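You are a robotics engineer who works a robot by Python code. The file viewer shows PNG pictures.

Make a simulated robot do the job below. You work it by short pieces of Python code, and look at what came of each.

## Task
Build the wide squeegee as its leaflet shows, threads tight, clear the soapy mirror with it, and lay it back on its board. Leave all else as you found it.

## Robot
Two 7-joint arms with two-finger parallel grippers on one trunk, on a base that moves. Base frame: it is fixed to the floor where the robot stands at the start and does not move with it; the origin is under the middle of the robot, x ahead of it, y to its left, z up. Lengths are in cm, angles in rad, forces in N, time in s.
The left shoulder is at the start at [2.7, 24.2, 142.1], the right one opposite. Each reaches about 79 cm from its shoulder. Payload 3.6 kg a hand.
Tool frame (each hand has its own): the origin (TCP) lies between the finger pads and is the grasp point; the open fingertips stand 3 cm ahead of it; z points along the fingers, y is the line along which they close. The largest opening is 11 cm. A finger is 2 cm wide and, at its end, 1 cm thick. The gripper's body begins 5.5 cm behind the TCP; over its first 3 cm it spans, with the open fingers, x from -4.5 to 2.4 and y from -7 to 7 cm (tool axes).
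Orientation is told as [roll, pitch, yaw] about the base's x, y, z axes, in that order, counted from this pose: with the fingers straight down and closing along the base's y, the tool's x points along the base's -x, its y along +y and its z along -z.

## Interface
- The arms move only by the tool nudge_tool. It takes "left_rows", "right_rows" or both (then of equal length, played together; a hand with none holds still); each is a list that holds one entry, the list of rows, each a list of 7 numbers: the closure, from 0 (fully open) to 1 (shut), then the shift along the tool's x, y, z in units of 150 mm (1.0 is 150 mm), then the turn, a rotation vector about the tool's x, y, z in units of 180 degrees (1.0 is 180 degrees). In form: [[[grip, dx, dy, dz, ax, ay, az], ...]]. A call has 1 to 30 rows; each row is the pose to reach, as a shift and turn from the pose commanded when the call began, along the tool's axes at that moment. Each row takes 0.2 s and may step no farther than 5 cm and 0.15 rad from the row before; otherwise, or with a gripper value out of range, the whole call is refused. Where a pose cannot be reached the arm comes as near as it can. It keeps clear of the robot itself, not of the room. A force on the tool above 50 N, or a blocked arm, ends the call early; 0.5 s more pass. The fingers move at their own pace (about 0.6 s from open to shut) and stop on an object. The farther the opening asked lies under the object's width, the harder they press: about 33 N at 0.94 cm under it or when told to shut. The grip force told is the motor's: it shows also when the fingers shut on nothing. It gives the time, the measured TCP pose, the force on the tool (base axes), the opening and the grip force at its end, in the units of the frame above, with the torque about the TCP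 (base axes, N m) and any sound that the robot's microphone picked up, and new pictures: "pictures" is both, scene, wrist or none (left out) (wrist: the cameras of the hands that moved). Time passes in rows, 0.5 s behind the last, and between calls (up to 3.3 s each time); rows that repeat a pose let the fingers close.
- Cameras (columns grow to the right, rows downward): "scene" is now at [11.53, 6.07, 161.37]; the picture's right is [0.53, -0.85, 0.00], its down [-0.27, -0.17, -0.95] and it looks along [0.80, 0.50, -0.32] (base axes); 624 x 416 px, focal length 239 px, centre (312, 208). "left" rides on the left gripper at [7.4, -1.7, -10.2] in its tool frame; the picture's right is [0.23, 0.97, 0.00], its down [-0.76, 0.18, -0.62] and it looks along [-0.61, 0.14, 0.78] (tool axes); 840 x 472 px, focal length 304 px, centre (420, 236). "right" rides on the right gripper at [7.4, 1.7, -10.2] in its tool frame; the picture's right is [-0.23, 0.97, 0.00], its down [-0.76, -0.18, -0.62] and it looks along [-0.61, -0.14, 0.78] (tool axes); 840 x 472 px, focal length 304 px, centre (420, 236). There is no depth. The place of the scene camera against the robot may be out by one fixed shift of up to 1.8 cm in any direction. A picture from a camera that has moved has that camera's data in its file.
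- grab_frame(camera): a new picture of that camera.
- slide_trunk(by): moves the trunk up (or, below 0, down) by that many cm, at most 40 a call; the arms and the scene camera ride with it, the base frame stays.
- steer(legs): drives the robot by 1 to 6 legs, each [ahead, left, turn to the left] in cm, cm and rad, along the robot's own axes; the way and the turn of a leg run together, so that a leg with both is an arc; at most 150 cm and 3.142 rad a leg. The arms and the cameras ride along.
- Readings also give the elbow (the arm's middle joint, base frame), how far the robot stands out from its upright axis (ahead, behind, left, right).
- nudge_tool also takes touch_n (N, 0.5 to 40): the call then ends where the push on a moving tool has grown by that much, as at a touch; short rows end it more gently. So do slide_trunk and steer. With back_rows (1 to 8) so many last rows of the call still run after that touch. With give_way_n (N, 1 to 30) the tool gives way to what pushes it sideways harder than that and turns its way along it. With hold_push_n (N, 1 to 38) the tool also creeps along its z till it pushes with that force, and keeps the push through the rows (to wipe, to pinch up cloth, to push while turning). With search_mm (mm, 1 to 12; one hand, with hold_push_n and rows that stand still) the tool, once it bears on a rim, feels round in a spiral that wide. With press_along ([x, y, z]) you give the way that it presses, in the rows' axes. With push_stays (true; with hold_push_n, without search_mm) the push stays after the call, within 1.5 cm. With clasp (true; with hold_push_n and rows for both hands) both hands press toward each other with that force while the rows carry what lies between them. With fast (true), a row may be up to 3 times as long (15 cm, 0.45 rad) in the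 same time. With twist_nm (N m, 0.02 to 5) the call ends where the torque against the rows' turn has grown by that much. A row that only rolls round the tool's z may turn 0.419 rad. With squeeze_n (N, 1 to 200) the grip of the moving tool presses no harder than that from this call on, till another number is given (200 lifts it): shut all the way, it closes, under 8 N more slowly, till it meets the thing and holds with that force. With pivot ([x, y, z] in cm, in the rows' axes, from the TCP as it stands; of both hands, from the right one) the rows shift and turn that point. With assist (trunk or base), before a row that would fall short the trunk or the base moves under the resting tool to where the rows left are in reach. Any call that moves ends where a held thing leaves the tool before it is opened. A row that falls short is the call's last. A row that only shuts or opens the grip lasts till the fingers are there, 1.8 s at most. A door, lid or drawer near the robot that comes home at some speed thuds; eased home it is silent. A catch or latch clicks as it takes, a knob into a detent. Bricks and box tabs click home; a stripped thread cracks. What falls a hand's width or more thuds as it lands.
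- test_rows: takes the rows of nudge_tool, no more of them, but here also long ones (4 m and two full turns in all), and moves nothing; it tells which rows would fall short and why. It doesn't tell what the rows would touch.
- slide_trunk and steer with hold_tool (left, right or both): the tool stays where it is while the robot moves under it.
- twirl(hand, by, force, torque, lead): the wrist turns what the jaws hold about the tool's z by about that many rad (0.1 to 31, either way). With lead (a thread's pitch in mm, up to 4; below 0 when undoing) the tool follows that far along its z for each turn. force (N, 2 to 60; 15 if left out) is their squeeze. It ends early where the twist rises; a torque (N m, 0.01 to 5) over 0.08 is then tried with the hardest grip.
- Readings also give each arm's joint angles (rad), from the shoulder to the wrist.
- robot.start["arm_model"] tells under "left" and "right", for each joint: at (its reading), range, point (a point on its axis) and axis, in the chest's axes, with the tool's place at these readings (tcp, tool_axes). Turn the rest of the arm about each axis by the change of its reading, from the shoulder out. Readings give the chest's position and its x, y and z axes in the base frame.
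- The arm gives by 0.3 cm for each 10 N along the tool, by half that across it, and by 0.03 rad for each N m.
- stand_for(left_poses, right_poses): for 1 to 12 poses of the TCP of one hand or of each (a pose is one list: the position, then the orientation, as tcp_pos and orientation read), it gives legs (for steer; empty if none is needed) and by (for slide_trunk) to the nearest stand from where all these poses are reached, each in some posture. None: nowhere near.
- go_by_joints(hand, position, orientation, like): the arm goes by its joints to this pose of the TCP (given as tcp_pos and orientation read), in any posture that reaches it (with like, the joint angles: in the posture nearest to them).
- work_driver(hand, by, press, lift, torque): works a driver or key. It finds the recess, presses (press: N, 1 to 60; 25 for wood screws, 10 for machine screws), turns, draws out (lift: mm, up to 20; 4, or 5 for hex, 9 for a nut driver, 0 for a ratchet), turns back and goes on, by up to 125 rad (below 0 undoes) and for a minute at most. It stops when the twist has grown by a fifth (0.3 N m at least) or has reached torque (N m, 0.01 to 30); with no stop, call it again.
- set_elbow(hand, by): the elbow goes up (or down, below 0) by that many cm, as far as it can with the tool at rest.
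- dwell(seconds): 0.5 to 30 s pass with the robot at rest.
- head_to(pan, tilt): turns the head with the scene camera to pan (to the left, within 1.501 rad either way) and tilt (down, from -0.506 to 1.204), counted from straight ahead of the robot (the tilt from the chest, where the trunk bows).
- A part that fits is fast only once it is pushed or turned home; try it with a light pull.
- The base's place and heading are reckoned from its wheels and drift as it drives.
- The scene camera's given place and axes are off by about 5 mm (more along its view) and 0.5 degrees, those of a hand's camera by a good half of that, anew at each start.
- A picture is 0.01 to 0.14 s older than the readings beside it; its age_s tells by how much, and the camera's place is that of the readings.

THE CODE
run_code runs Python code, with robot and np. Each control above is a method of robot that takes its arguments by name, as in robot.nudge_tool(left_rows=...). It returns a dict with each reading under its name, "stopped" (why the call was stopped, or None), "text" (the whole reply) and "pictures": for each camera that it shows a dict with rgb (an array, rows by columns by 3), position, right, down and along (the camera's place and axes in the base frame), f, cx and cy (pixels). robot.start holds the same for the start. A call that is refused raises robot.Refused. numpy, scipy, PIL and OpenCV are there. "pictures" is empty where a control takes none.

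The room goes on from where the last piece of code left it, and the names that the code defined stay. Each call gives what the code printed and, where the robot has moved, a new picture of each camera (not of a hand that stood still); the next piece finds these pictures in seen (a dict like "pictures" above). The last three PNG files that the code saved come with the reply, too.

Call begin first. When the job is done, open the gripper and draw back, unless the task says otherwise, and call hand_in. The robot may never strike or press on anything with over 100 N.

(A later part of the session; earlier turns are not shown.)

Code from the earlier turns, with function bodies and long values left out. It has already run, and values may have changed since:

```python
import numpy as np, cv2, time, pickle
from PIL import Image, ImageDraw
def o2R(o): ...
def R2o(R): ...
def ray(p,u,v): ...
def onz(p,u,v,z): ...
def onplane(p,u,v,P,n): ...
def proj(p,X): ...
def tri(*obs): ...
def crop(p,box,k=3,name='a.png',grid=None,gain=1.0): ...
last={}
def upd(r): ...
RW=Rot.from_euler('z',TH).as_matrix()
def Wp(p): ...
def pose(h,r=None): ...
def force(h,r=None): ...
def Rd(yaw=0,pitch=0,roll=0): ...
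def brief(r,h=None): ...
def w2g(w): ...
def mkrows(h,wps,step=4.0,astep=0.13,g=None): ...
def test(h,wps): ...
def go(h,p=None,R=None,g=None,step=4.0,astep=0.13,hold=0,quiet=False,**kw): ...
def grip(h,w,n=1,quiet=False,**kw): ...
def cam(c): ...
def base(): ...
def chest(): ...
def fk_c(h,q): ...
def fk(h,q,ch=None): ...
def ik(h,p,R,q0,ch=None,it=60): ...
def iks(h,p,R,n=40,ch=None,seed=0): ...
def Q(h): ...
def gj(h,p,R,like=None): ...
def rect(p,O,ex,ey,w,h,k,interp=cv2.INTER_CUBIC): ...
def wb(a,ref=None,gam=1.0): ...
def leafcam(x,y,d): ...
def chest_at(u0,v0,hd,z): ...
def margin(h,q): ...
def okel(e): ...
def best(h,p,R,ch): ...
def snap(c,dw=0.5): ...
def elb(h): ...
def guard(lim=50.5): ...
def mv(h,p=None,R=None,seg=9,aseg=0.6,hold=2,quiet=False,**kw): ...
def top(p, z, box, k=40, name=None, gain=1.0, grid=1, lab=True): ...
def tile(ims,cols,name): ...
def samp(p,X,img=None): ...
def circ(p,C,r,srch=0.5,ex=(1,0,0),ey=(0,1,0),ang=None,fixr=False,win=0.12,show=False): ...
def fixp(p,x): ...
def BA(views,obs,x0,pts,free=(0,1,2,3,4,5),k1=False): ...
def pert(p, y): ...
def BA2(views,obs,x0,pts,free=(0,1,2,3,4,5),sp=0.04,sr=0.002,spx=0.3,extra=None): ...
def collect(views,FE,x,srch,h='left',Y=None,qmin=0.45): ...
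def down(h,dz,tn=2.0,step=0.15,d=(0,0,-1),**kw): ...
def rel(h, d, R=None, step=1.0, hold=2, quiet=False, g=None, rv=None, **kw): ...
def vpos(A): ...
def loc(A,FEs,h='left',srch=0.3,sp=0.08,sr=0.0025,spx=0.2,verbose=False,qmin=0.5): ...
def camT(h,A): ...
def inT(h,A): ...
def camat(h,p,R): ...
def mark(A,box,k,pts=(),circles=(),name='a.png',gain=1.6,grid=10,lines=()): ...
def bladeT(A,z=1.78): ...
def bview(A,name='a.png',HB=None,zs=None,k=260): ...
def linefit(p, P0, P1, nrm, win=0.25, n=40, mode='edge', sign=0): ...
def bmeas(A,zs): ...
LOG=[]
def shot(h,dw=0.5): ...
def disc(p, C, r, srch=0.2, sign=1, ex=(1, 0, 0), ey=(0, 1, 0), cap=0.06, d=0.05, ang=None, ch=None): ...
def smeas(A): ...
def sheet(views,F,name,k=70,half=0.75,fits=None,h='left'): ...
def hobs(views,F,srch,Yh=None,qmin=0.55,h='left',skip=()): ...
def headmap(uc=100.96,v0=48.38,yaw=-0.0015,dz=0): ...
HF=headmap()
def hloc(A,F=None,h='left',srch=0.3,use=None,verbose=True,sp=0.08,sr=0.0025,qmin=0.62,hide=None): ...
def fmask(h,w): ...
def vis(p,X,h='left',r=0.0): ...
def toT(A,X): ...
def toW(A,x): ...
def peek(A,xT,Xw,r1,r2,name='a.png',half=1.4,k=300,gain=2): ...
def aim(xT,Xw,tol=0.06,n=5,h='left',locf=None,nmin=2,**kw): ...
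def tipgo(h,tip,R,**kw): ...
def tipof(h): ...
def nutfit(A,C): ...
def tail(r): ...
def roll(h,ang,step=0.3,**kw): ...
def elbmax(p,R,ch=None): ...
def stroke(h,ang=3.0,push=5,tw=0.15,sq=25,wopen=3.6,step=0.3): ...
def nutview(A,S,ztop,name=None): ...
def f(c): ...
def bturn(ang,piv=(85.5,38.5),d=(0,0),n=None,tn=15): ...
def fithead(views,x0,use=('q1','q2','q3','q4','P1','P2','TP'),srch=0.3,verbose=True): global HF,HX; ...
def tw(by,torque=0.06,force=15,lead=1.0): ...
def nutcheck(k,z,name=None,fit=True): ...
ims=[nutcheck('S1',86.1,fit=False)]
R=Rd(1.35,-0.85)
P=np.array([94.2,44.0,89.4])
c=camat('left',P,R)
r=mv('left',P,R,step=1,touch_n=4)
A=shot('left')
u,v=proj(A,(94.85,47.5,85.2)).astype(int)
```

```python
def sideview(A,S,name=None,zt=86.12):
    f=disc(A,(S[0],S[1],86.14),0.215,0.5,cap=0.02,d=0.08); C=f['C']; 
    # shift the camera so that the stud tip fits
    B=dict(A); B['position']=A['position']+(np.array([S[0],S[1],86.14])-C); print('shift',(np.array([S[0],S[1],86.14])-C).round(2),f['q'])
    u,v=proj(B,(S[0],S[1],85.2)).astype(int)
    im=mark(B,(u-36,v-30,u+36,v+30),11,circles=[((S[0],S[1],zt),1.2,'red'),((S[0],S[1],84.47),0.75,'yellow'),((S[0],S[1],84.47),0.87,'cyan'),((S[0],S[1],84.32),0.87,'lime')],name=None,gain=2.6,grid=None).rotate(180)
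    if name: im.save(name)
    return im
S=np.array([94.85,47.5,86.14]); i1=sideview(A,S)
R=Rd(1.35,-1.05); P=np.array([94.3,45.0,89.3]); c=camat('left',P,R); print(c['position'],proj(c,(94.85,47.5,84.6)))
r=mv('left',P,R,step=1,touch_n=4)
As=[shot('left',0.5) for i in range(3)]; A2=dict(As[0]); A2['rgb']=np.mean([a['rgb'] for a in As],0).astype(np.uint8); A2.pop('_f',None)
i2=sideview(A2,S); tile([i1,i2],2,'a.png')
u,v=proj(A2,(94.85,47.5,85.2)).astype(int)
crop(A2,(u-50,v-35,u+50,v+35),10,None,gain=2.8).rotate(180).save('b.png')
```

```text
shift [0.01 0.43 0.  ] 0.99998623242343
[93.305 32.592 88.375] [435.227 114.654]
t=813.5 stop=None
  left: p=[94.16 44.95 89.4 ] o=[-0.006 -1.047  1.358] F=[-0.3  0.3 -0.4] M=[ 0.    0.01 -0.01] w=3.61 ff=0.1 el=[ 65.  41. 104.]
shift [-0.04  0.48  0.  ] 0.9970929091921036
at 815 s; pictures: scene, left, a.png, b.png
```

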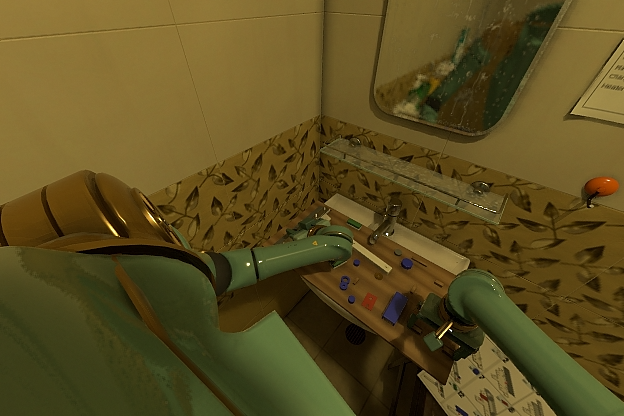

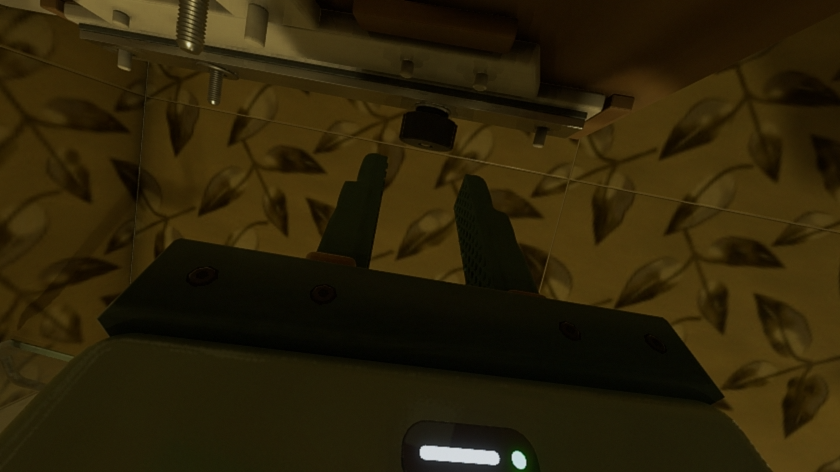

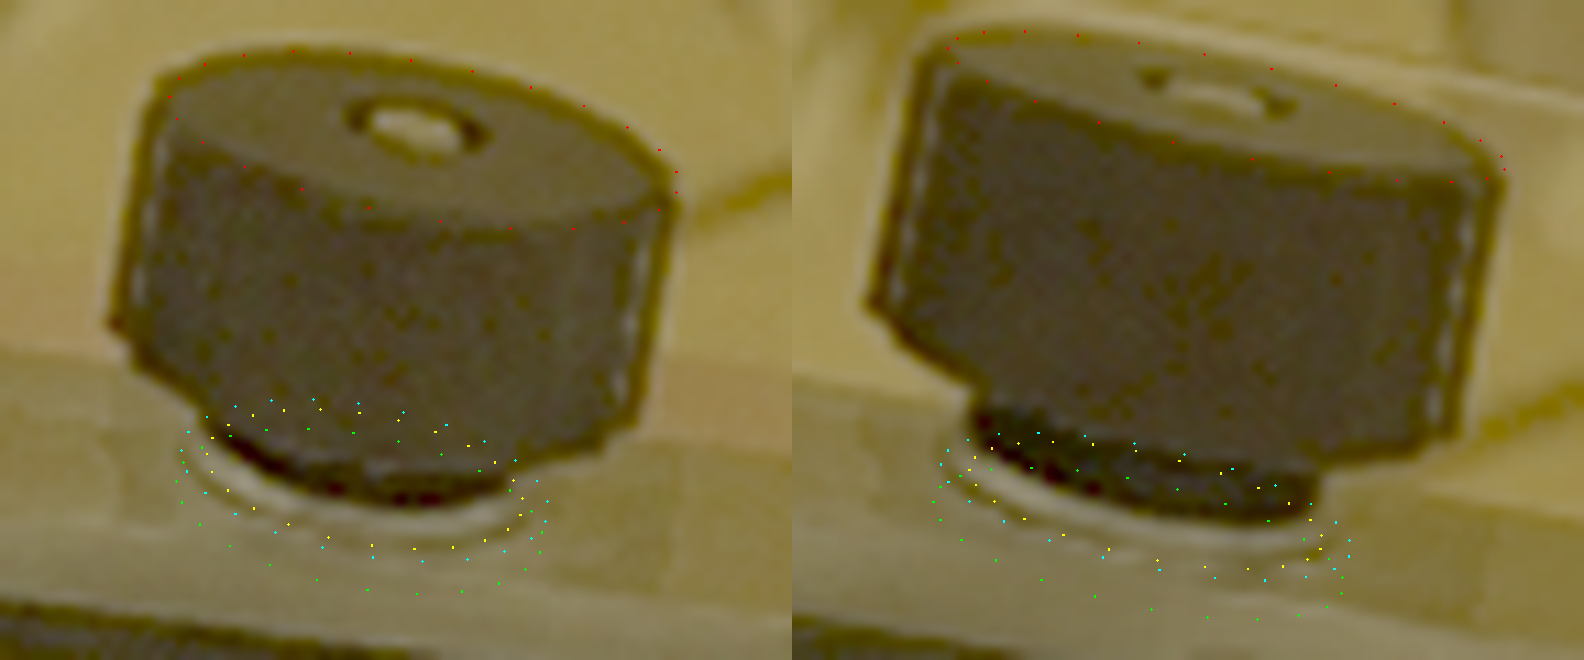

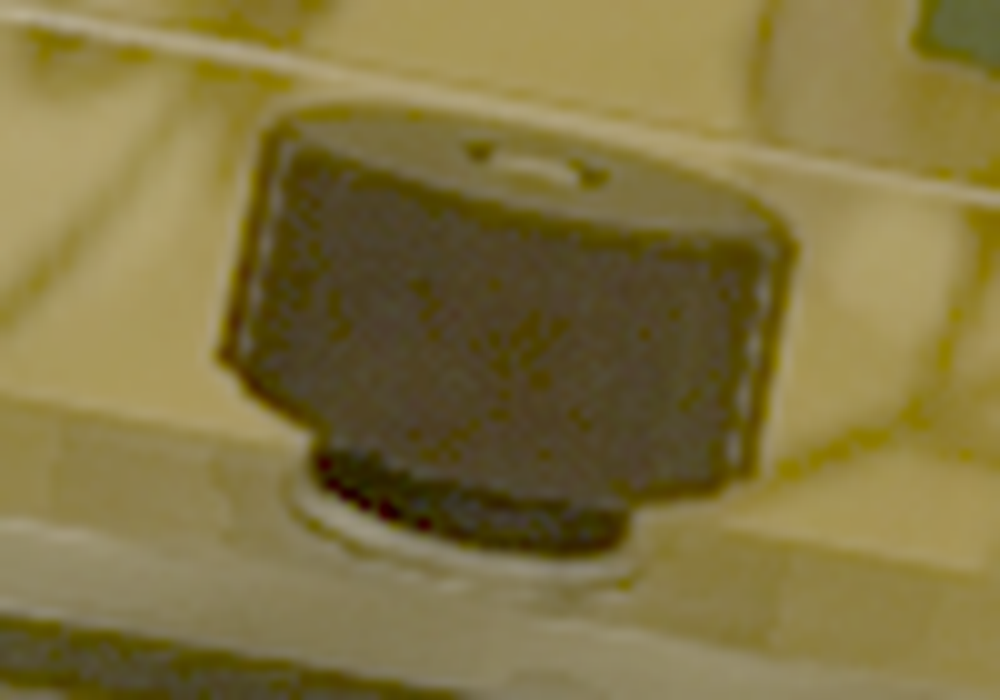

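```python
r=mv('left',(94.5,44,93),Rd(1.35,-0.6),quiet=True)
r=mv('left',(95,44,93),Rd(0.3,0),quiet=True)
r=mv('left',(94.85,47.5,91),Rd(-1.3,0))
VV=[shot('left')]
r=mv('left',(94.85,47.5,88.1),Rd(-1.3,0),step=0.7,touch_n=5); VV.append(shot('left'))
fithead(VV,(100.35,47.5,0))
A,e,m=aim(np.array([0,0.06,88.1-86.14]),HF['S1'][0],n=3)
r=grip('left',0,n=5,squeeze_n=200)
def headyaw(A):
    global HF,HX
    F0,X0=HF,HX; x=fithead([A],X0,srch=0.4,verbose=False); return x
def tq(h='left',t=1.0):
    M=[]; F=[]
    for i in range(3):
        r=upd(robot.dwell(seconds=0.5)); M.append(RW.T@np.array(r[h+'_moment'])); F.append(force(h,r))
    return np.mean(M,0),np.mean(F,0)
M0_,F0_=tq(); print(M0_,F0_)
for i in range(4):
    r=upd(robot.nudge_tool(left_rows=[[[1,0,0,0,0,0,0.03*(j+1)/np.pi] for j in range(3)]],twist_nm=0.25))
    M,F=tq(); A=shot('left'); x=headyaw(A)
    print(i,r['stopped'] or '','tool yaw',R2o(pose('left')[1])[2].round(3),'M',M.round(3),'F',F.round(1),'head',x.round(3),'w',last['left_gripper_width'],last['left_finger_force'])
    if abs(M[2])>0.25: break
Image.fromarray(A['rgb']).save('a.png')
```

```text
t=823.9 stop=None
  left: p=[94.97 47.51 91.06] o=[-0.006  0.003 -1.295] F=[-0.1 -0.5 -0.3] M=[-0.02  0.02 -0.01] w=3.61 ff=0.2 el=[ 66.  49. 110.]
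t=826.3 stop=None
  left: p=[94.69 47.5  88.17] o=[-0.003  0.    -1.3  ] F=[-0.1 -0.2  0.5] M=[-0.02 -0.    0.01] w=3.61 ff=0.1 el=[ 66.  48. 109.]
head [100.4    47.433   0.009] [(0, 'q2', 0.1), (0, 'q4', 0.17), (0, 'P2', 0.13), (1, 'q2', 0.11), (1, 'q4', 0.12), (1, 'P2', 0.16)]
   hloc [('P2', 0.1), ('q2', 0.2), ('q4', 0.3)] [ 0.02 -0.06  0.08] [-0.2  0.3  1.2]
  aim err [ 0.155 -0.071 -0.146] mean [ 0.155 -0.071 -0.146] o [-0.003 -0.    -1.299]
   hloc [('P2', 0.2), ('q2', 0.2), ('q4', 0.9)] [-0.02 -0.06 -0.04] [0.3 1.9 0.7]
  aim err [-0.02   0.178  0.333] mean [-0.01   0.089  0.167] o [-0.005  0.001 -1.299]
   hloc [('P2', 0.4), ('q2', 0.3), ('q4', 1.5)] [ 0.04 -0.1   0.03] [0.1 0.7 0.8]
  aim err [-0.172  0.072 -0.155] mean [-0.057  0.024 -0.052] o [-0.004  0.    -1.299]
   hloc [('P2', 0.2), ('q2', 0.5), ('q4', 0.8)] [ 0.07 -0.11  0.09] [-0.2  0.8  2.1]
  aim err [-0.138  0.039 -0.078] mean [-0.034  0.01  -0.019] o [-0.004  0.    -1.298]
t=832.2 stop=None
  left: p=[94.98 47.47 88.13] o=[-0.003  0.    -1.3  ] F=[0.2 0.  0.2] M=[ 0.01 -0.03  0.  ] w=2.34 ff=33.1 el=[ 66.  47. 109.]
[-0.001 -0.003 -0.017] [ 0.082 -0.067  0.367]
0  tool yaw -1.39 M [ 0.007 -0.038  0.08 ] F [-0.   0.8 -0.1] head [100.442  47.48   -0.008] w 2.34 33.0
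1  tool yaw -1.476 M [ 0.034 -0.013  0.08 ] F [ 0.   0.3 -0. ] head [100.237  47.373  -0.004] w 2.34 32.8
2  tool yaw -1.568 M [ 0.028 -0.039  0.047] F [0.2 0.8 0.2] head [100.282  47.34    0.006] w 2.34 32.4
3  tool yaw -1.653 M [ 0.029 -0.018  0.097] F [-0.5  0.7  0.3] head [100.441  47.205   0.013] w 2.34 32.7
at 847 s; pictures: scene, left, a.png
```

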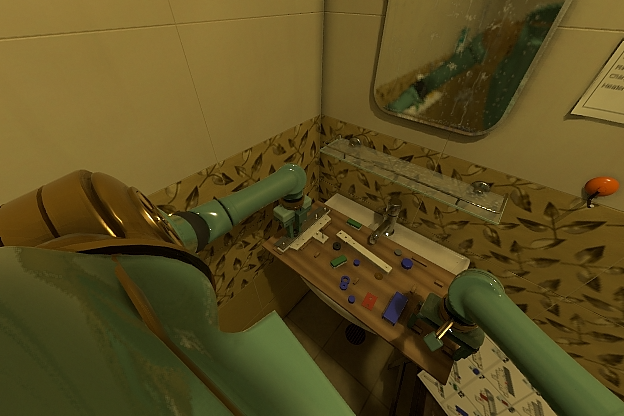

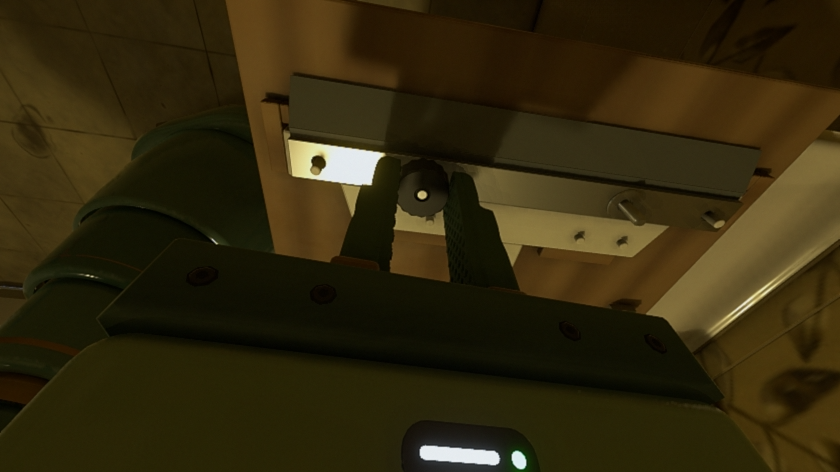

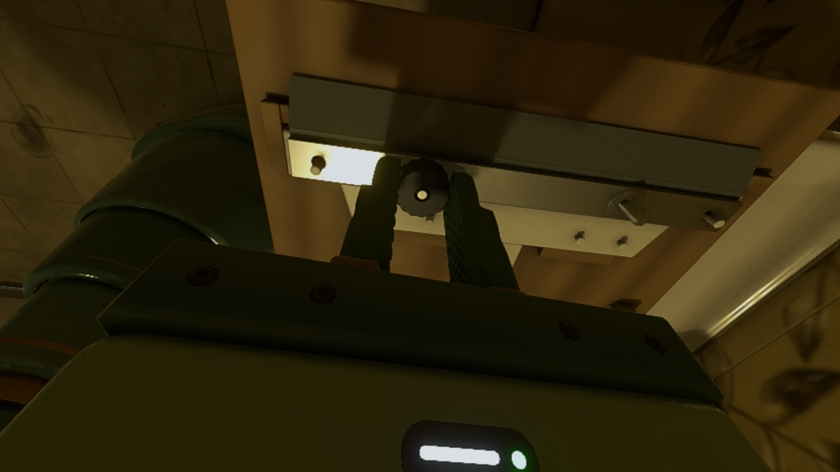

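```python
ims=[crop(a,(385,150,465,225),5,None,gain=2.6) for a in LOG[-4:]]
for i in range(3):
    r=upd(robot.nudge_tool(left_rows=[[[1,0,0,0,0,0,0.05*(j+1)/np.pi] for j in range(8)]],twist_nm=0.25))
    m0=RW.T@np.array(r['left_moment'])
    M,F=tq(); A=shot('left'); x=headyaw(A); ims.append(crop(A,(385,150,465,225),5,None,gain=2.6))
    print(i,r['stopped'] or '','tool yaw',R2o(pose('left')[1])[2].round(3),'m0',m0.round(2),'M',M.round(3),'F',F.round(1),'head',x.round(3),'w',last['left_gripper_width'],pose('left')[0].round(2))
    if abs(M[2])>0.25 or r['stopped']: break
tile(ims,4,'a.png'); print(Q('left'),elb('left'))
```

```text
0  tool yaw -2.056 m0 [ 0.01 -0.04  0.3 ] M [-0.002 -0.014  0.1  ] F [1.2 1.6 0.2] head [100.276  47.305   0.005] w 2.34 [94.86 47.49 88.04]
1 stopped in row 4 (left hand): the torque grew by the amount asked; the commanded pose is now the measured one tool yaw -2.201 m0 [-0.04 -0.04 -0.05] M [-0.015 -0.001 -0.033] F [ 1.  -0.7  0.2] head [100.365  47.341   0.003] w 2.34 [94.88 47.53 88.16]
[ 0.241  0.812 -0.115  1.412  1.422 -1.89  -1.478] [ 65.869  48.598 109.59 ]
at 856 s; pictures: scene, left, a.png
```

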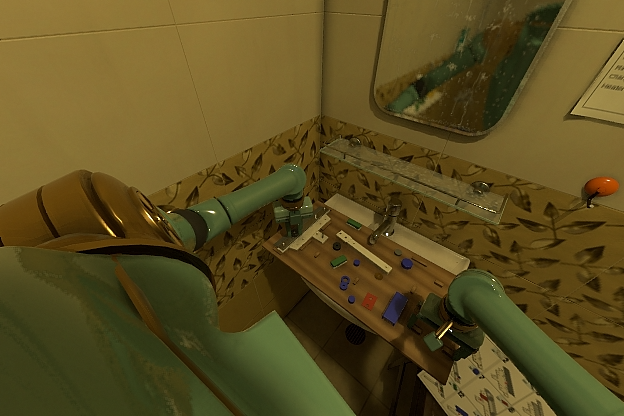

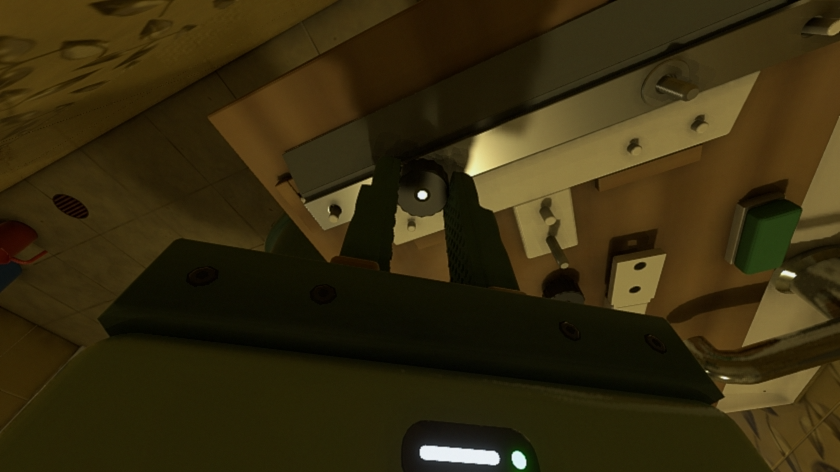

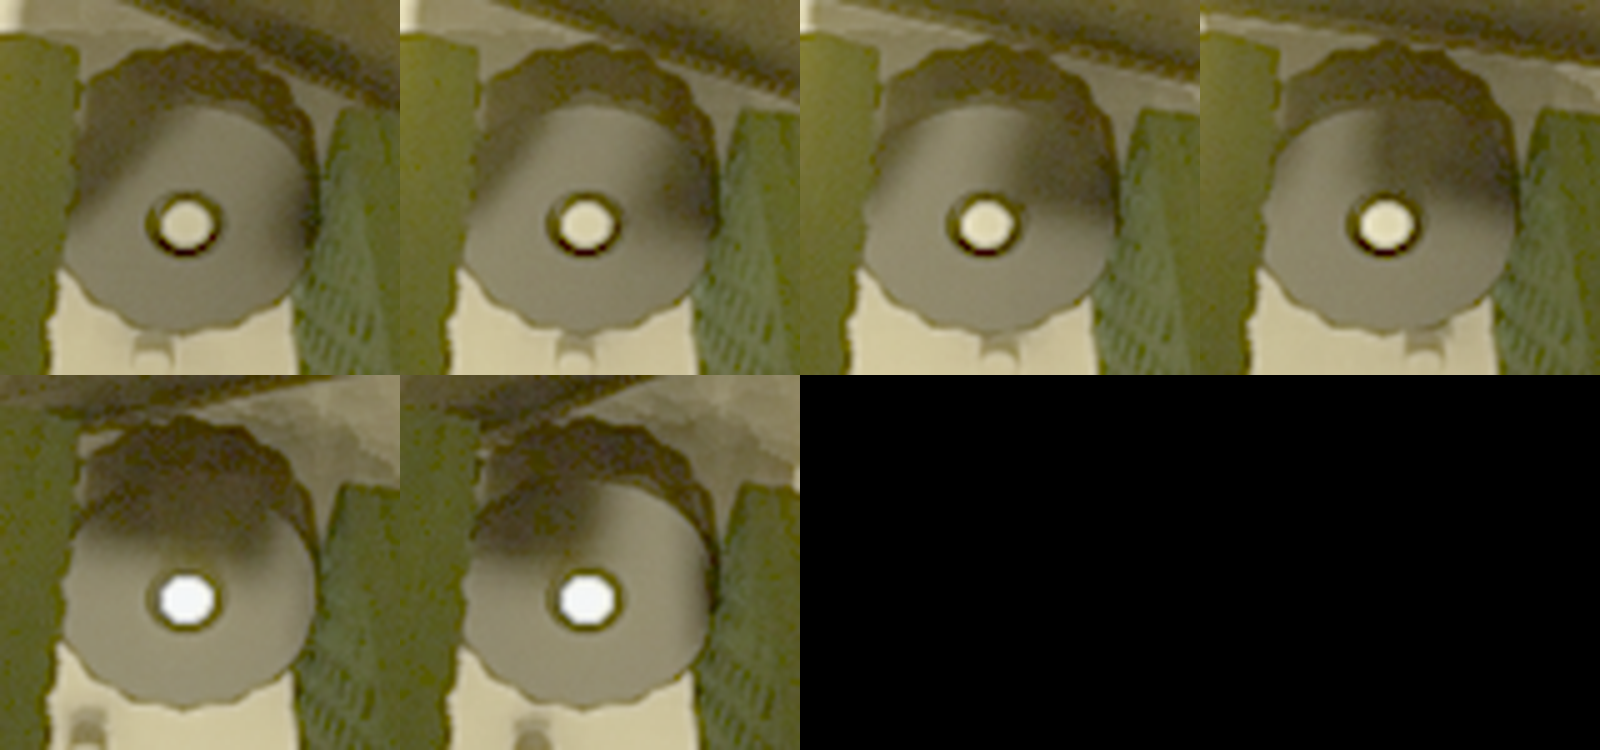

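```python
y0=R2o(pose('left')[1])[2]
r=upd(robot.nudge_tool(left_rows=[[[1,0,0,0,0,0,0.025*(j+1)/np.pi] for j in range(14)]],twist_nm=0.36))
print(r['stopped'],R2o(pose('left')[1])[2]-y0,RW.T@np.array(r['left_moment'])); tail(r)
M,F=tq(); print(M,F); A=shot('left'); print(headyaw(A))
ims=[crop(a,(385,150,465,225),6,None,gain=2.6) for a in LOG[-2:]]; tile(ims,2,'a.png')
```

```text
stopped in row 12 (left hand): the torque grew by the amount asked; the commanded pose is now the measured one -0.26199999999999957 [ 0.036 -0.046 -0.02 ]
left joints allow a turn about the tool's z of: [1.222, -6.283] | stopped in row 12 (left hand): the torque grew by the amount asked; the commanded pose is now the measured one
[ 0.014 -0.02   0.   ] [ 1.126 -0.321  0.1  ]
[100.24   47.397  -0.008]
at 862 s; pictures: scene, left, a.png
```

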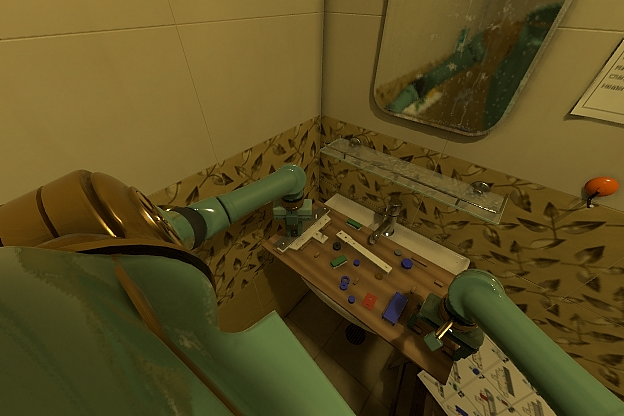

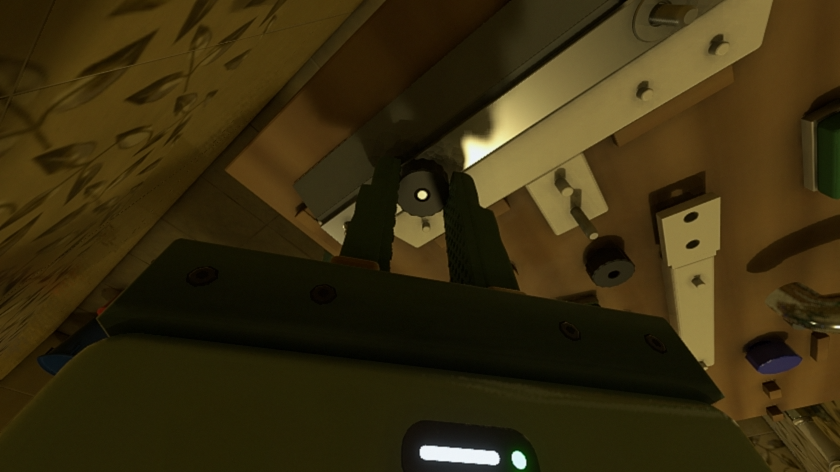

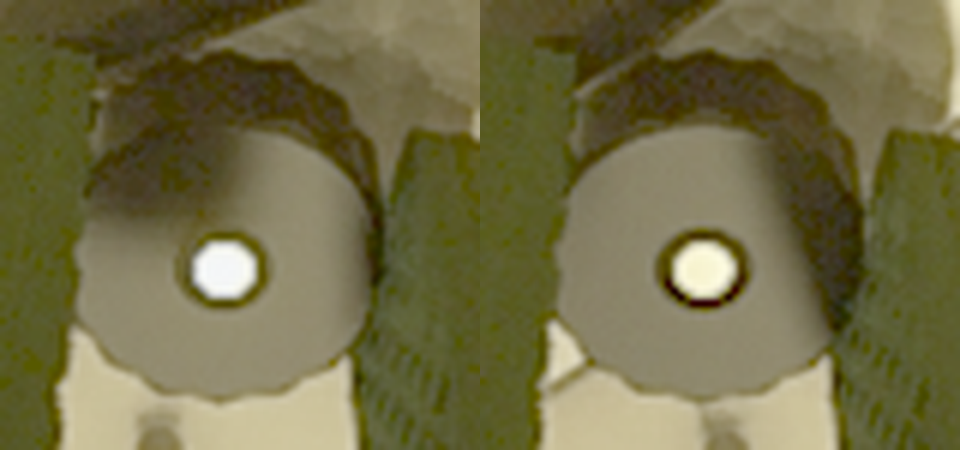

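```python
def tighten(T,n=24,da=0.025):
    y0=R2o(pose('left')[1])[2]
    r=upd(robot.nudge_tool(left_rows=[[[1,0,0,0,0,0,da*(j+1)/np.pi] for j in range(n)]],twist_nm=T))
    dy=(R2o(pose('left')[1])[2]-y0+np.pi)%(2*np.pi)-np.pi
    print('turned',round(-dy,3),'M',(RW.T@np.array(r['left_moment'])).round(2),'F',force('left').round(1)); tail(r); return r
r=tighten(0.47)
A=shot('left'); print(headyaw(A)); brief(last)
ims=[crop(a,(385,150,465,225),6,None,gain=2.6) for a in LOG[-2:]]; tile(ims,2,'a.png')
```

```text
turned 0.591 M [-0.02 -0.02  0.29] F [-0.5  1.5  0.9]
left joints allow a turn about the tool's z of: [0.698, -6.283]
[100.261  47.478  -0.01 ]
t=871.9 stop=None
  left: p=[94.91 47.54 88.16] o=[ 0.     0.    -3.059] F=[-0.  -0.3  0.2] M=[ 0.02 -0.01  0.13] w=2.4 ff=32.8 el=[ 66.  49. 111.]
  right: p=[92.67  1.45 86.19] o=[ 0.004 -0.003 -0.   ] F=[-0.4  0.   0.4] M=[0.02 0.03 0.05] w=9.57 ff=33.5 el=[ 74. -20. 112.]
at 872 s; pictures: scene, left, a.png
```

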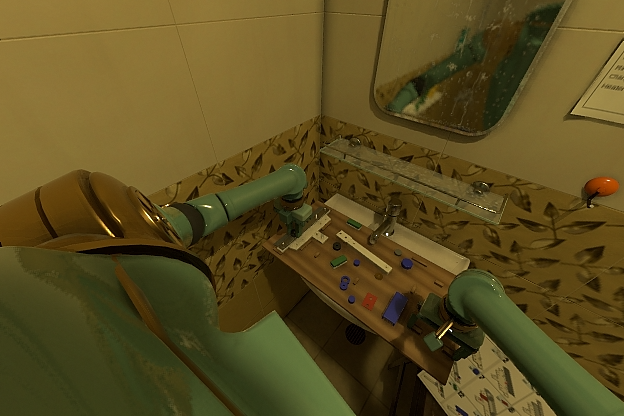

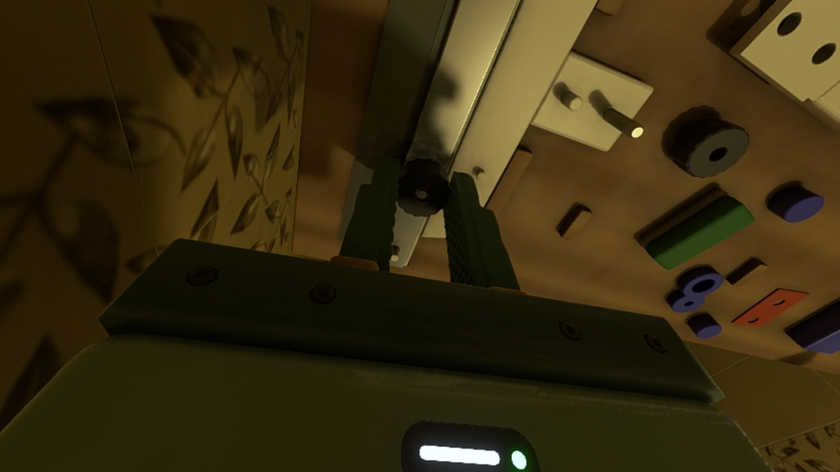

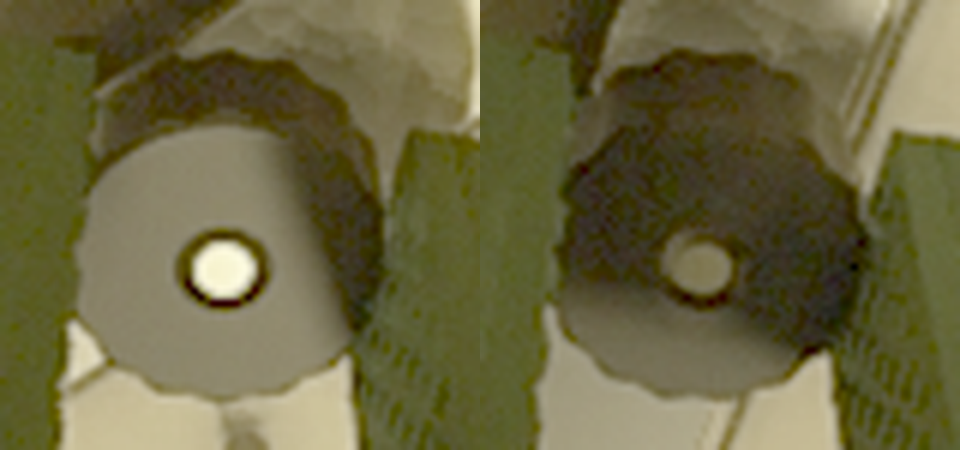

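```python
def knurl(A,zt=None,nl=None,plot=False):
    T=inT('left',A); zt=zt if zt is not None else A['tp'][2]-86.1
    c=disc(T,(0,0.06,zt),0.215,0.35,cap=0.02,d=0.07)['C']
    th=np.radians(np.linspace(125,235,70)); D=np.c_[np.cos(th),np.sin(th),0*th]; t=np.arange(1.05,1.4,0.005)
    P=c+D[:,None,:]*t[None,:,None]
    e=(samp(T,P+D[:,None,:]*0.04)-samp(T,P-D[:,None,:]*0.04)).sum(-1); w=np.clip(e-0.6*e.max(1,keepdims=True),0,None); rr=(w*t).sum(1)/(w.sum(1)+1e-9)
    out=[]
    for n in ([nl] if nl else range(10,25)):
        M=np.c_[np.cos(n*th),np.sin(n*th),np.ones_like(th),th-np.pi,(th-np.pi)**2]; x=np.linalg.lstsq(M,rr,rcond=None)[0]
        out.append((round(float(np.hypot(x[0],x[1])),3),n,round(float(np.arctan2(x[1],x[0])/n),3)))
    return max(out)
for a in LOG[-9:]: print(round(R2o(a['tR'])[2],3),knurl(a),knurl(a,nl=16))
```

```text
-1.3 (0.026, 16, 0.159) (0.026, 16, 0.159)
-1.39 (0.025, 10, -0.055) (0.007, 16, -0.176)
-1.476 (0.038, 16, 0.187) (0.038, 16, 0.187)
-1.568 (0.03, 15, -0.082) (0.026, 16, 0.11)
-1.653 (0.026, 15, -0.03) (0.023, 16, 0.162)
-2.056 (0.025, 15, -0.02) (0.022, 16, 0.174)
-2.201 (0.029, 15, -0.022) (0.027, 16, 0.181)
-2.462 (0.026, 15, -0.034) (0.023, 16, 0.162)
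-3.059 (0.027, 15, -0.193) (0.018, 16, 0.016)
at 872 s; pictures: none, as the robot has not moved
```

```python
r=grip('left',3.5,n=3,quiet=True)
r=rel('left',(0,0,0),rv=(0,0,1.4),quiet=True); brief(r,'left')
r=grip('left',0,n=5)
A=shot('left'); print('start',knurl(A,nl=15)); ims=[crop(A,(385,150,465,225),5,None,gain=2.6)]
for i in range(4):
    r=tighten(0.5,n=4,da=0.025)
    A=shot('left'); print('   ',knurl(A,nl=15),last['left_gripper_width'],headyaw(A)); ims.append(crop(A,(385,150,465,225),5,None,gain=2.6))
    if r['stopped']: break
tile(ims,3,'a.png')
```

```text
t=876.1 stop=None
  left: p=[94.92 47.61 88.16] o=[ 0.001 -0.002 -1.658] F=[0.7 0.1 0.8] M=[0.01 0.01 0.02] w=3.46 ff=0.0 el=[ 66.  48. 109.]
t=877.9 stop=None
  left: p=[94.88 47.45 88.06] o=[ 0.001 -0.002 -1.658] F=[-0.8  0.2  0. ] M=[ 0.06 -0.02  0.03] w=2.35 ff=32.5 el=[ 66.  48. 109.]
start (0.017, 15, 0.04)
turned 0.102 M [ 0.04 -0.04  0.07] F [-0.4  0.4  0.8]
left joints allow a turn about the tool's z of: [1.92, -5.76]
    (0.021, 15, -0.081) 2.31 [100.384  47.333   0.003]
turned 0.095 M [0.04 0.02 0.16] F [-0.  -0.1  0.4]
left joints allow a turn about the tool's z of: [1.745, -5.76]
    (0.021, 15, -0.166) 2.22 [100.149  47.285   0.004]
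turned 0.093 M [ 0.06 -0.08  0.29] F [0.3 0.5 0.3]
left joints allow a turn about the tool's z of: [1.745, -5.934]
    (0.025, 15, 0.196) 2.21 [100.352  47.346  -0.003]
turned 0.102 M [ 0.02 -0.03  0.23] F [-0.3  2.5 -0.3]
left joints allow a turn about the tool's z of: [1.571, -6.109]
    (0.02, 15, 0.208) 2.21 [100.383  47.287   0.004]
at 886 s; pictures: scene, left, a.png
```

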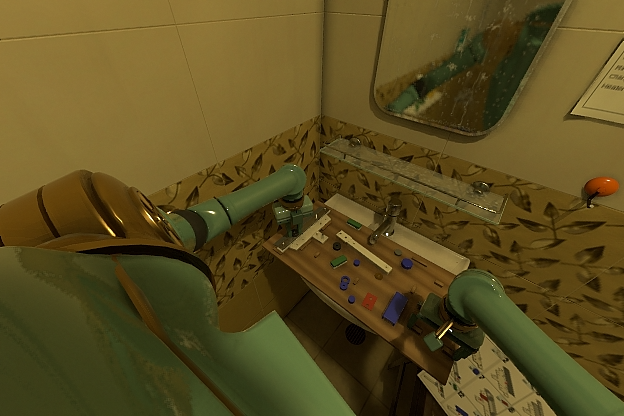

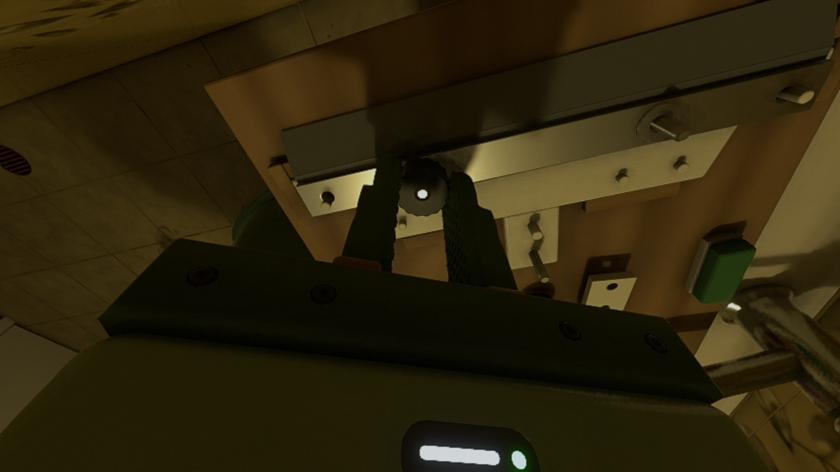

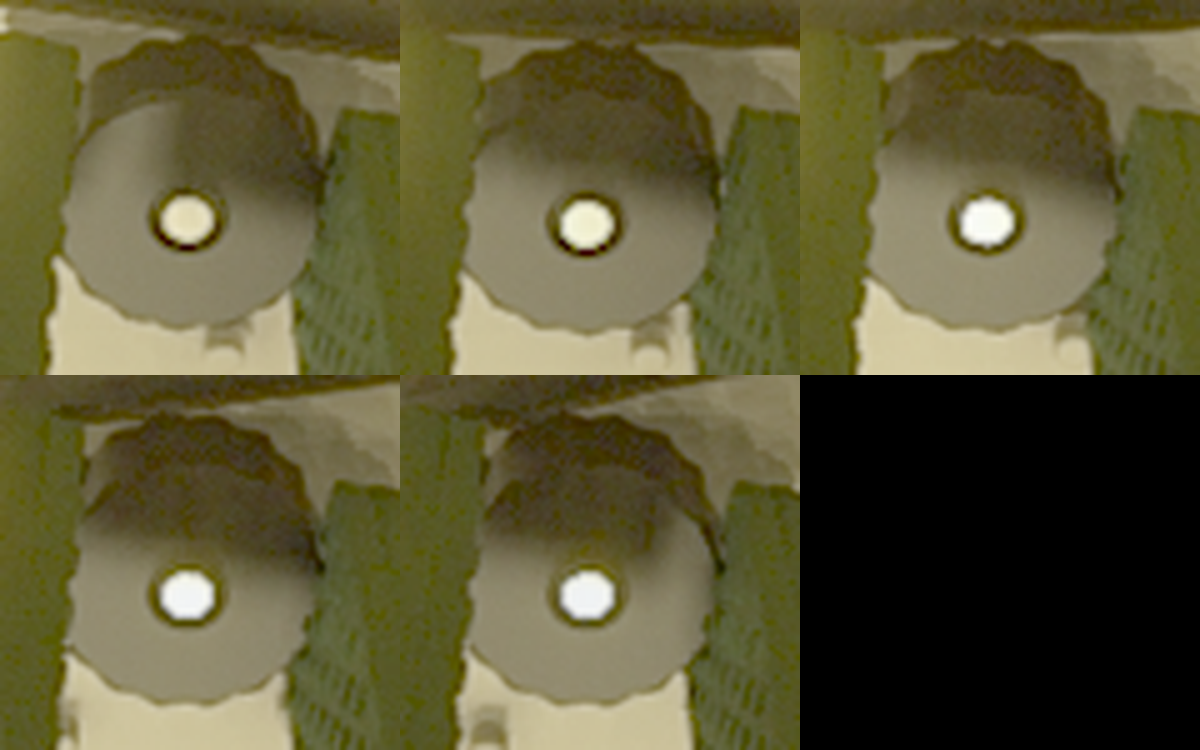

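```python
r=grip('left',3.8,n=3,quiet=True)
r=rel('left',(0,0,3.5),step=1.5,quiet=True)
r=mv('left',(98,42,91.5),Rd(-1.0,0),quiet=True)
r=upd(robot.slide_trunk(by=-3.5,hold_tool='both')); print(chest()[0])
r=mv('left',(100.5,34.3,89),Rd(0,0))
A=shot('left'); N=disc(A,(100.5,34.35,84.35),0.35,0.3,sign=-1,cap=0.03,d=0.06)['C']; N2=circ(A,N,1.2,srch=0.2); print(N,N2['C'],N2['r'])
top(A,84.35,(96,106,28,41),60,'a.png',1.8)
```

```text
[ 51.164   3.747 127.15 ]
t=895.3 stop=None
  left: p=[100.48  34.46  88.99] o=[0.001 0.002 0.003] F=[1.4 0.4 0.2] M=[ 0.01 -0.03  0.01] w=3.88 ff=0.1 el=[ 73.  43. 105.]
[100.345  34.355  84.35 ] [100.338  34.437  84.35 ] 1.3041353965362124
at 896 s; pictures: scene, left, a.png
```

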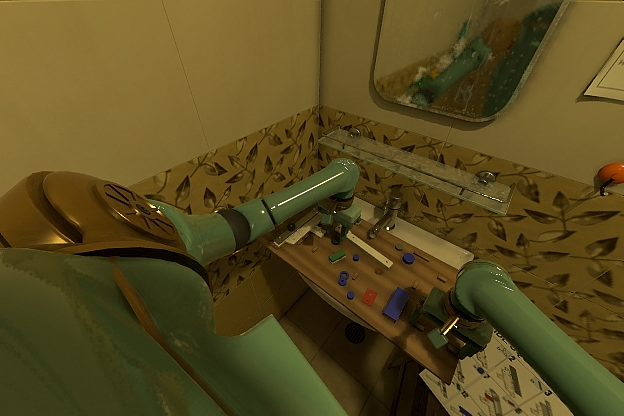

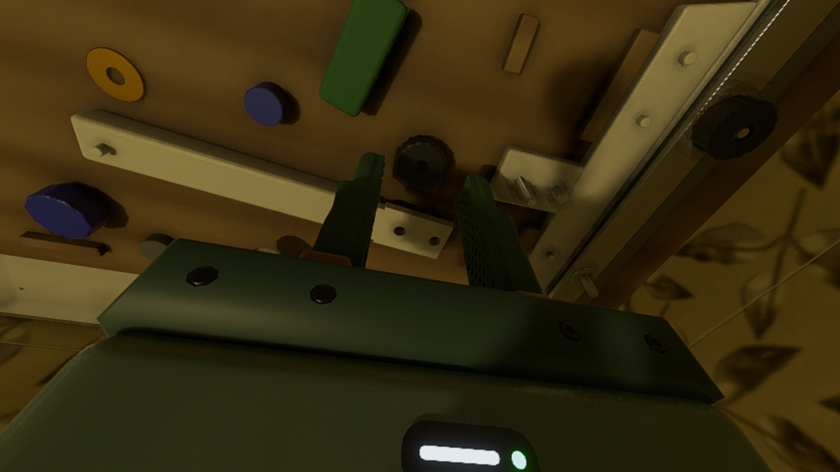

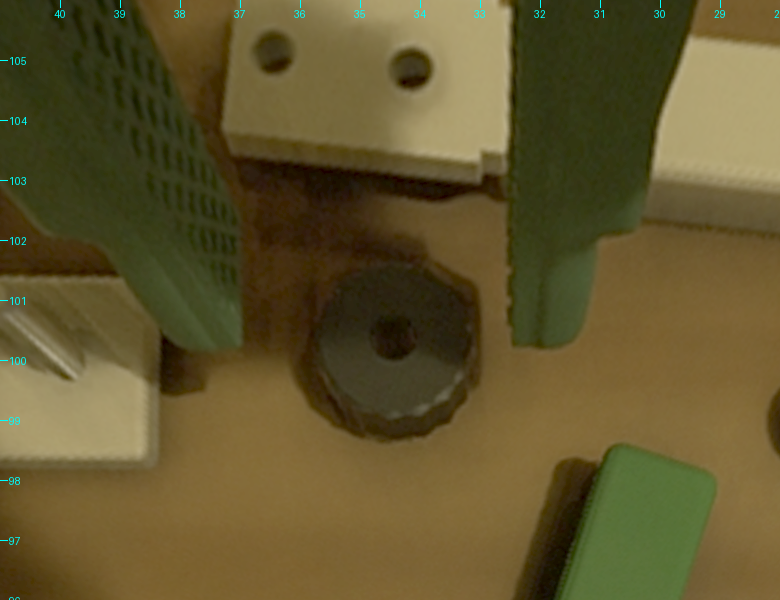

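```python
r=mv('left',(100.4,34.36,86.4),Rd(),step=0.7,touch_n=5)
for it in range(3):
    A=shot('left'); N=disc(A,(100.4,34.4,84.35),0.35,0.3,sign=-1,cap=0.03,d=0.06)['C']; xT=toT(A,N); print(xT.round(2))
    e=xT-np.array([0,0.06,2.05])
    if abs(e[0])<0.09 and abs(e[1])<0.15: break
    rel('left',A['tR']@np.array([e[0],e[1],0]),quiet=True)
r=grip('left',0,n=5,squeeze_n=15)
zg=pose('left')[0][2]
r=rel('left',(0,0,3.5),step=1.0)
def avg(h='left',n=3):
    As=[shot(h,0.5) for i in range(n)]; A=dict(As[-1]); A['rgb']=np.round(np.mean([a['rgb'] for a in As],0)).astype(np.uint8); A.pop('_f',None); return A
A=avg(); T=inT('left',A); zt=zg-84.35
f=disc(T,(0,0.06,zt),0.35,0.3,sign=-1,cap=0.03,d=0.06); g=disc(T,(0,0.06,zt),1.23,0.3,sign=-1,cap=0.05,d=0.08,ang=np.radians(np.linspace(115,245,30))); print(zt,f,g)
mark(T,(385,150,465,225),10,circles=[(f['C'],0.35,'red'),(g['C'],1.23,'cyan')],gain=2.6)
```

```text
t=897.6 stop=None
  left: p=[100.33  34.29  86.26] o=[0.001 0.003 0.003] F=[-0.4 -0.4  0. ] M=[-0.01  0.03  0.02] w=3.88 ff=0.1 el=[ 73.  42. 104.]
[-0.08 -0.08  1.93]
t=900.1 stop=None
  left: p=[100.37  34.13  86.39] o=[ 0.003 -0.003  0.003] F=[1.4 0.  0.4] M=[-0.04 -0.01  0.  ] w=2.29 ff=12.8 el=[ 73.  42. 104.]
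t=901.4 stop=None
  left: p=[100.32  34.24  89.85] o=[ 0.003 -0.003  0.003] F=[-0.3 -0.3  0.3] M=[-0.03 -0.01  0.01] w=2.29 ff=12.9 el=[ 73.  43. 105.]
2.0400000000000063 {'C': array([-0.125,  0.2  ,  2.04 ]), 'r': 0.35, 'q': 0.6247877903611367, 'uv': array([424.891, 195.416])} {'C': array([-0.225,  0.12 ,  2.04 ]), 'r': 1.23, 'q': 0.9841714628471034, 'uv': array([422.712, 196.877])}
at 903 s; pictures: scene, left, a.png
```

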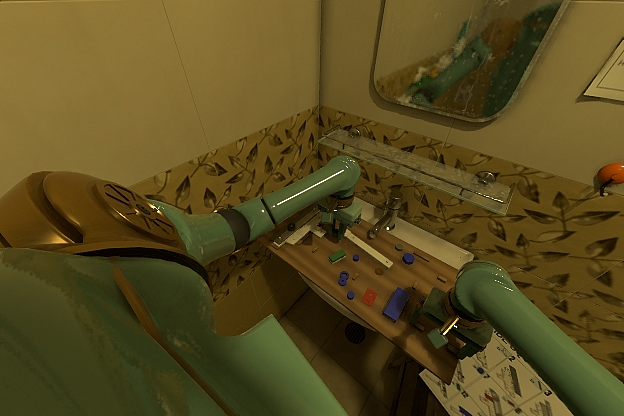

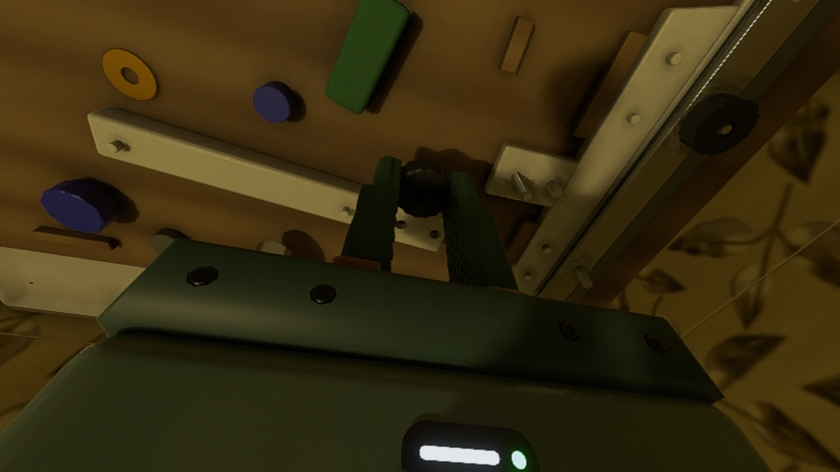

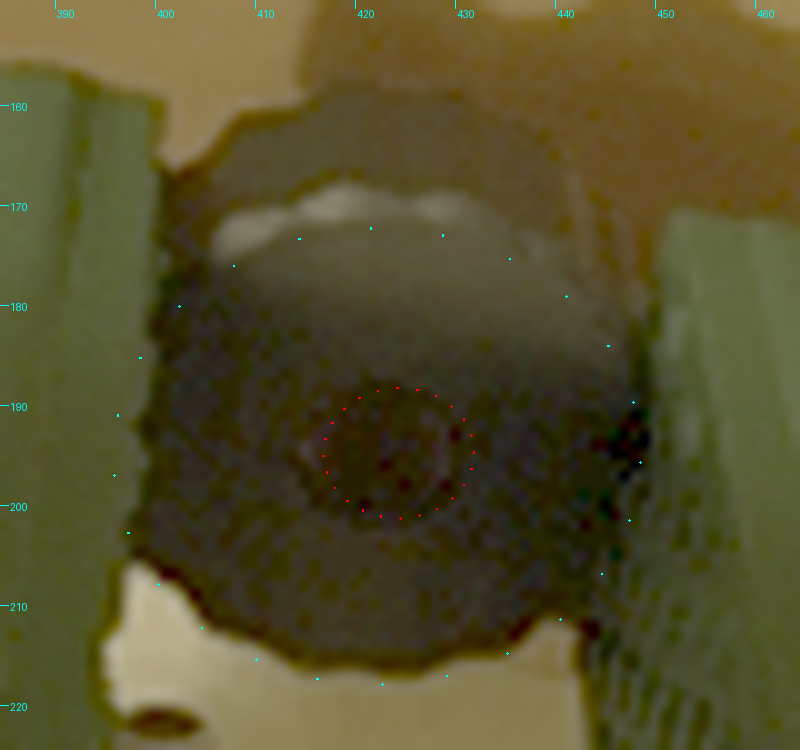

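```python
xN=np.array([-0.1,0.11,3.49])
r=mv('left',(102,41,91.5),Rd(),quiet=True); VV=[shot('left')]
r=mv('left',(104,46,91.2),Rd(),quiet=True); VV.append(shot('left'))
r=mv('left',(105.7,47.3,90.3),Rd()); VV.append(shot('left')); print(Q('left'))
fithead(VV,(100.3,47.4,0))
A,ks=hloc(VV[-1]); S=HF['S2'][0]
u,v=proj(A,S).astype(int)
mark(A,(u-90,v-90,u+70,v+60),6,circles=[(HF[k][0],HF[k][1],'red') for k in HF]+[(toW(A,xN),0.35,'cyan')],gain=2.2)
B,ks=hloc(VV[1]);u,v=proj(B,S).astype(int)
mark(B,(u-90,v-90,u+70,v+60),6,circles=[(HF[k][0],HF[k][1],'red') for k in HF],gain=2.2,name='b.png')
```

```text
t=906.6 stop=None
  left: p=[105.76  47.29  90.37] o=[-0.001  0.    -0.007] F=[-0.1 -0.1  0.5] M=[ 0.02 -0.06 -0.02] w=2.29 ff=12.6 el=[ 77.  44. 110.]
[ 0.759  0.691 -0.241  0.979  1.356 -2.016  0.611]
head [100.295  47.418  -0.009] [(0, 'q2', 0.02), (0, 'TP', 0.05), (1, 'P2', 0.03), (1, 'TP', 0.04), (2, 'q3', 0.04), (2, 'P2', 0.04), (2, 'TP', 0.05)]
   hloc [('P2', 0.2), ('q3', 0.1), ('TP', 0.1)] [-0.05  0.01  0.02] [-0.2  0.4  1.4]
   hloc [('P2', 0.1), ('TP', 0.0)] [ 0.04 -0.01 -0.02] [-0.1 -0.  -0.1]
at 907 s; pictures: scene, left, a.png, b.png
```

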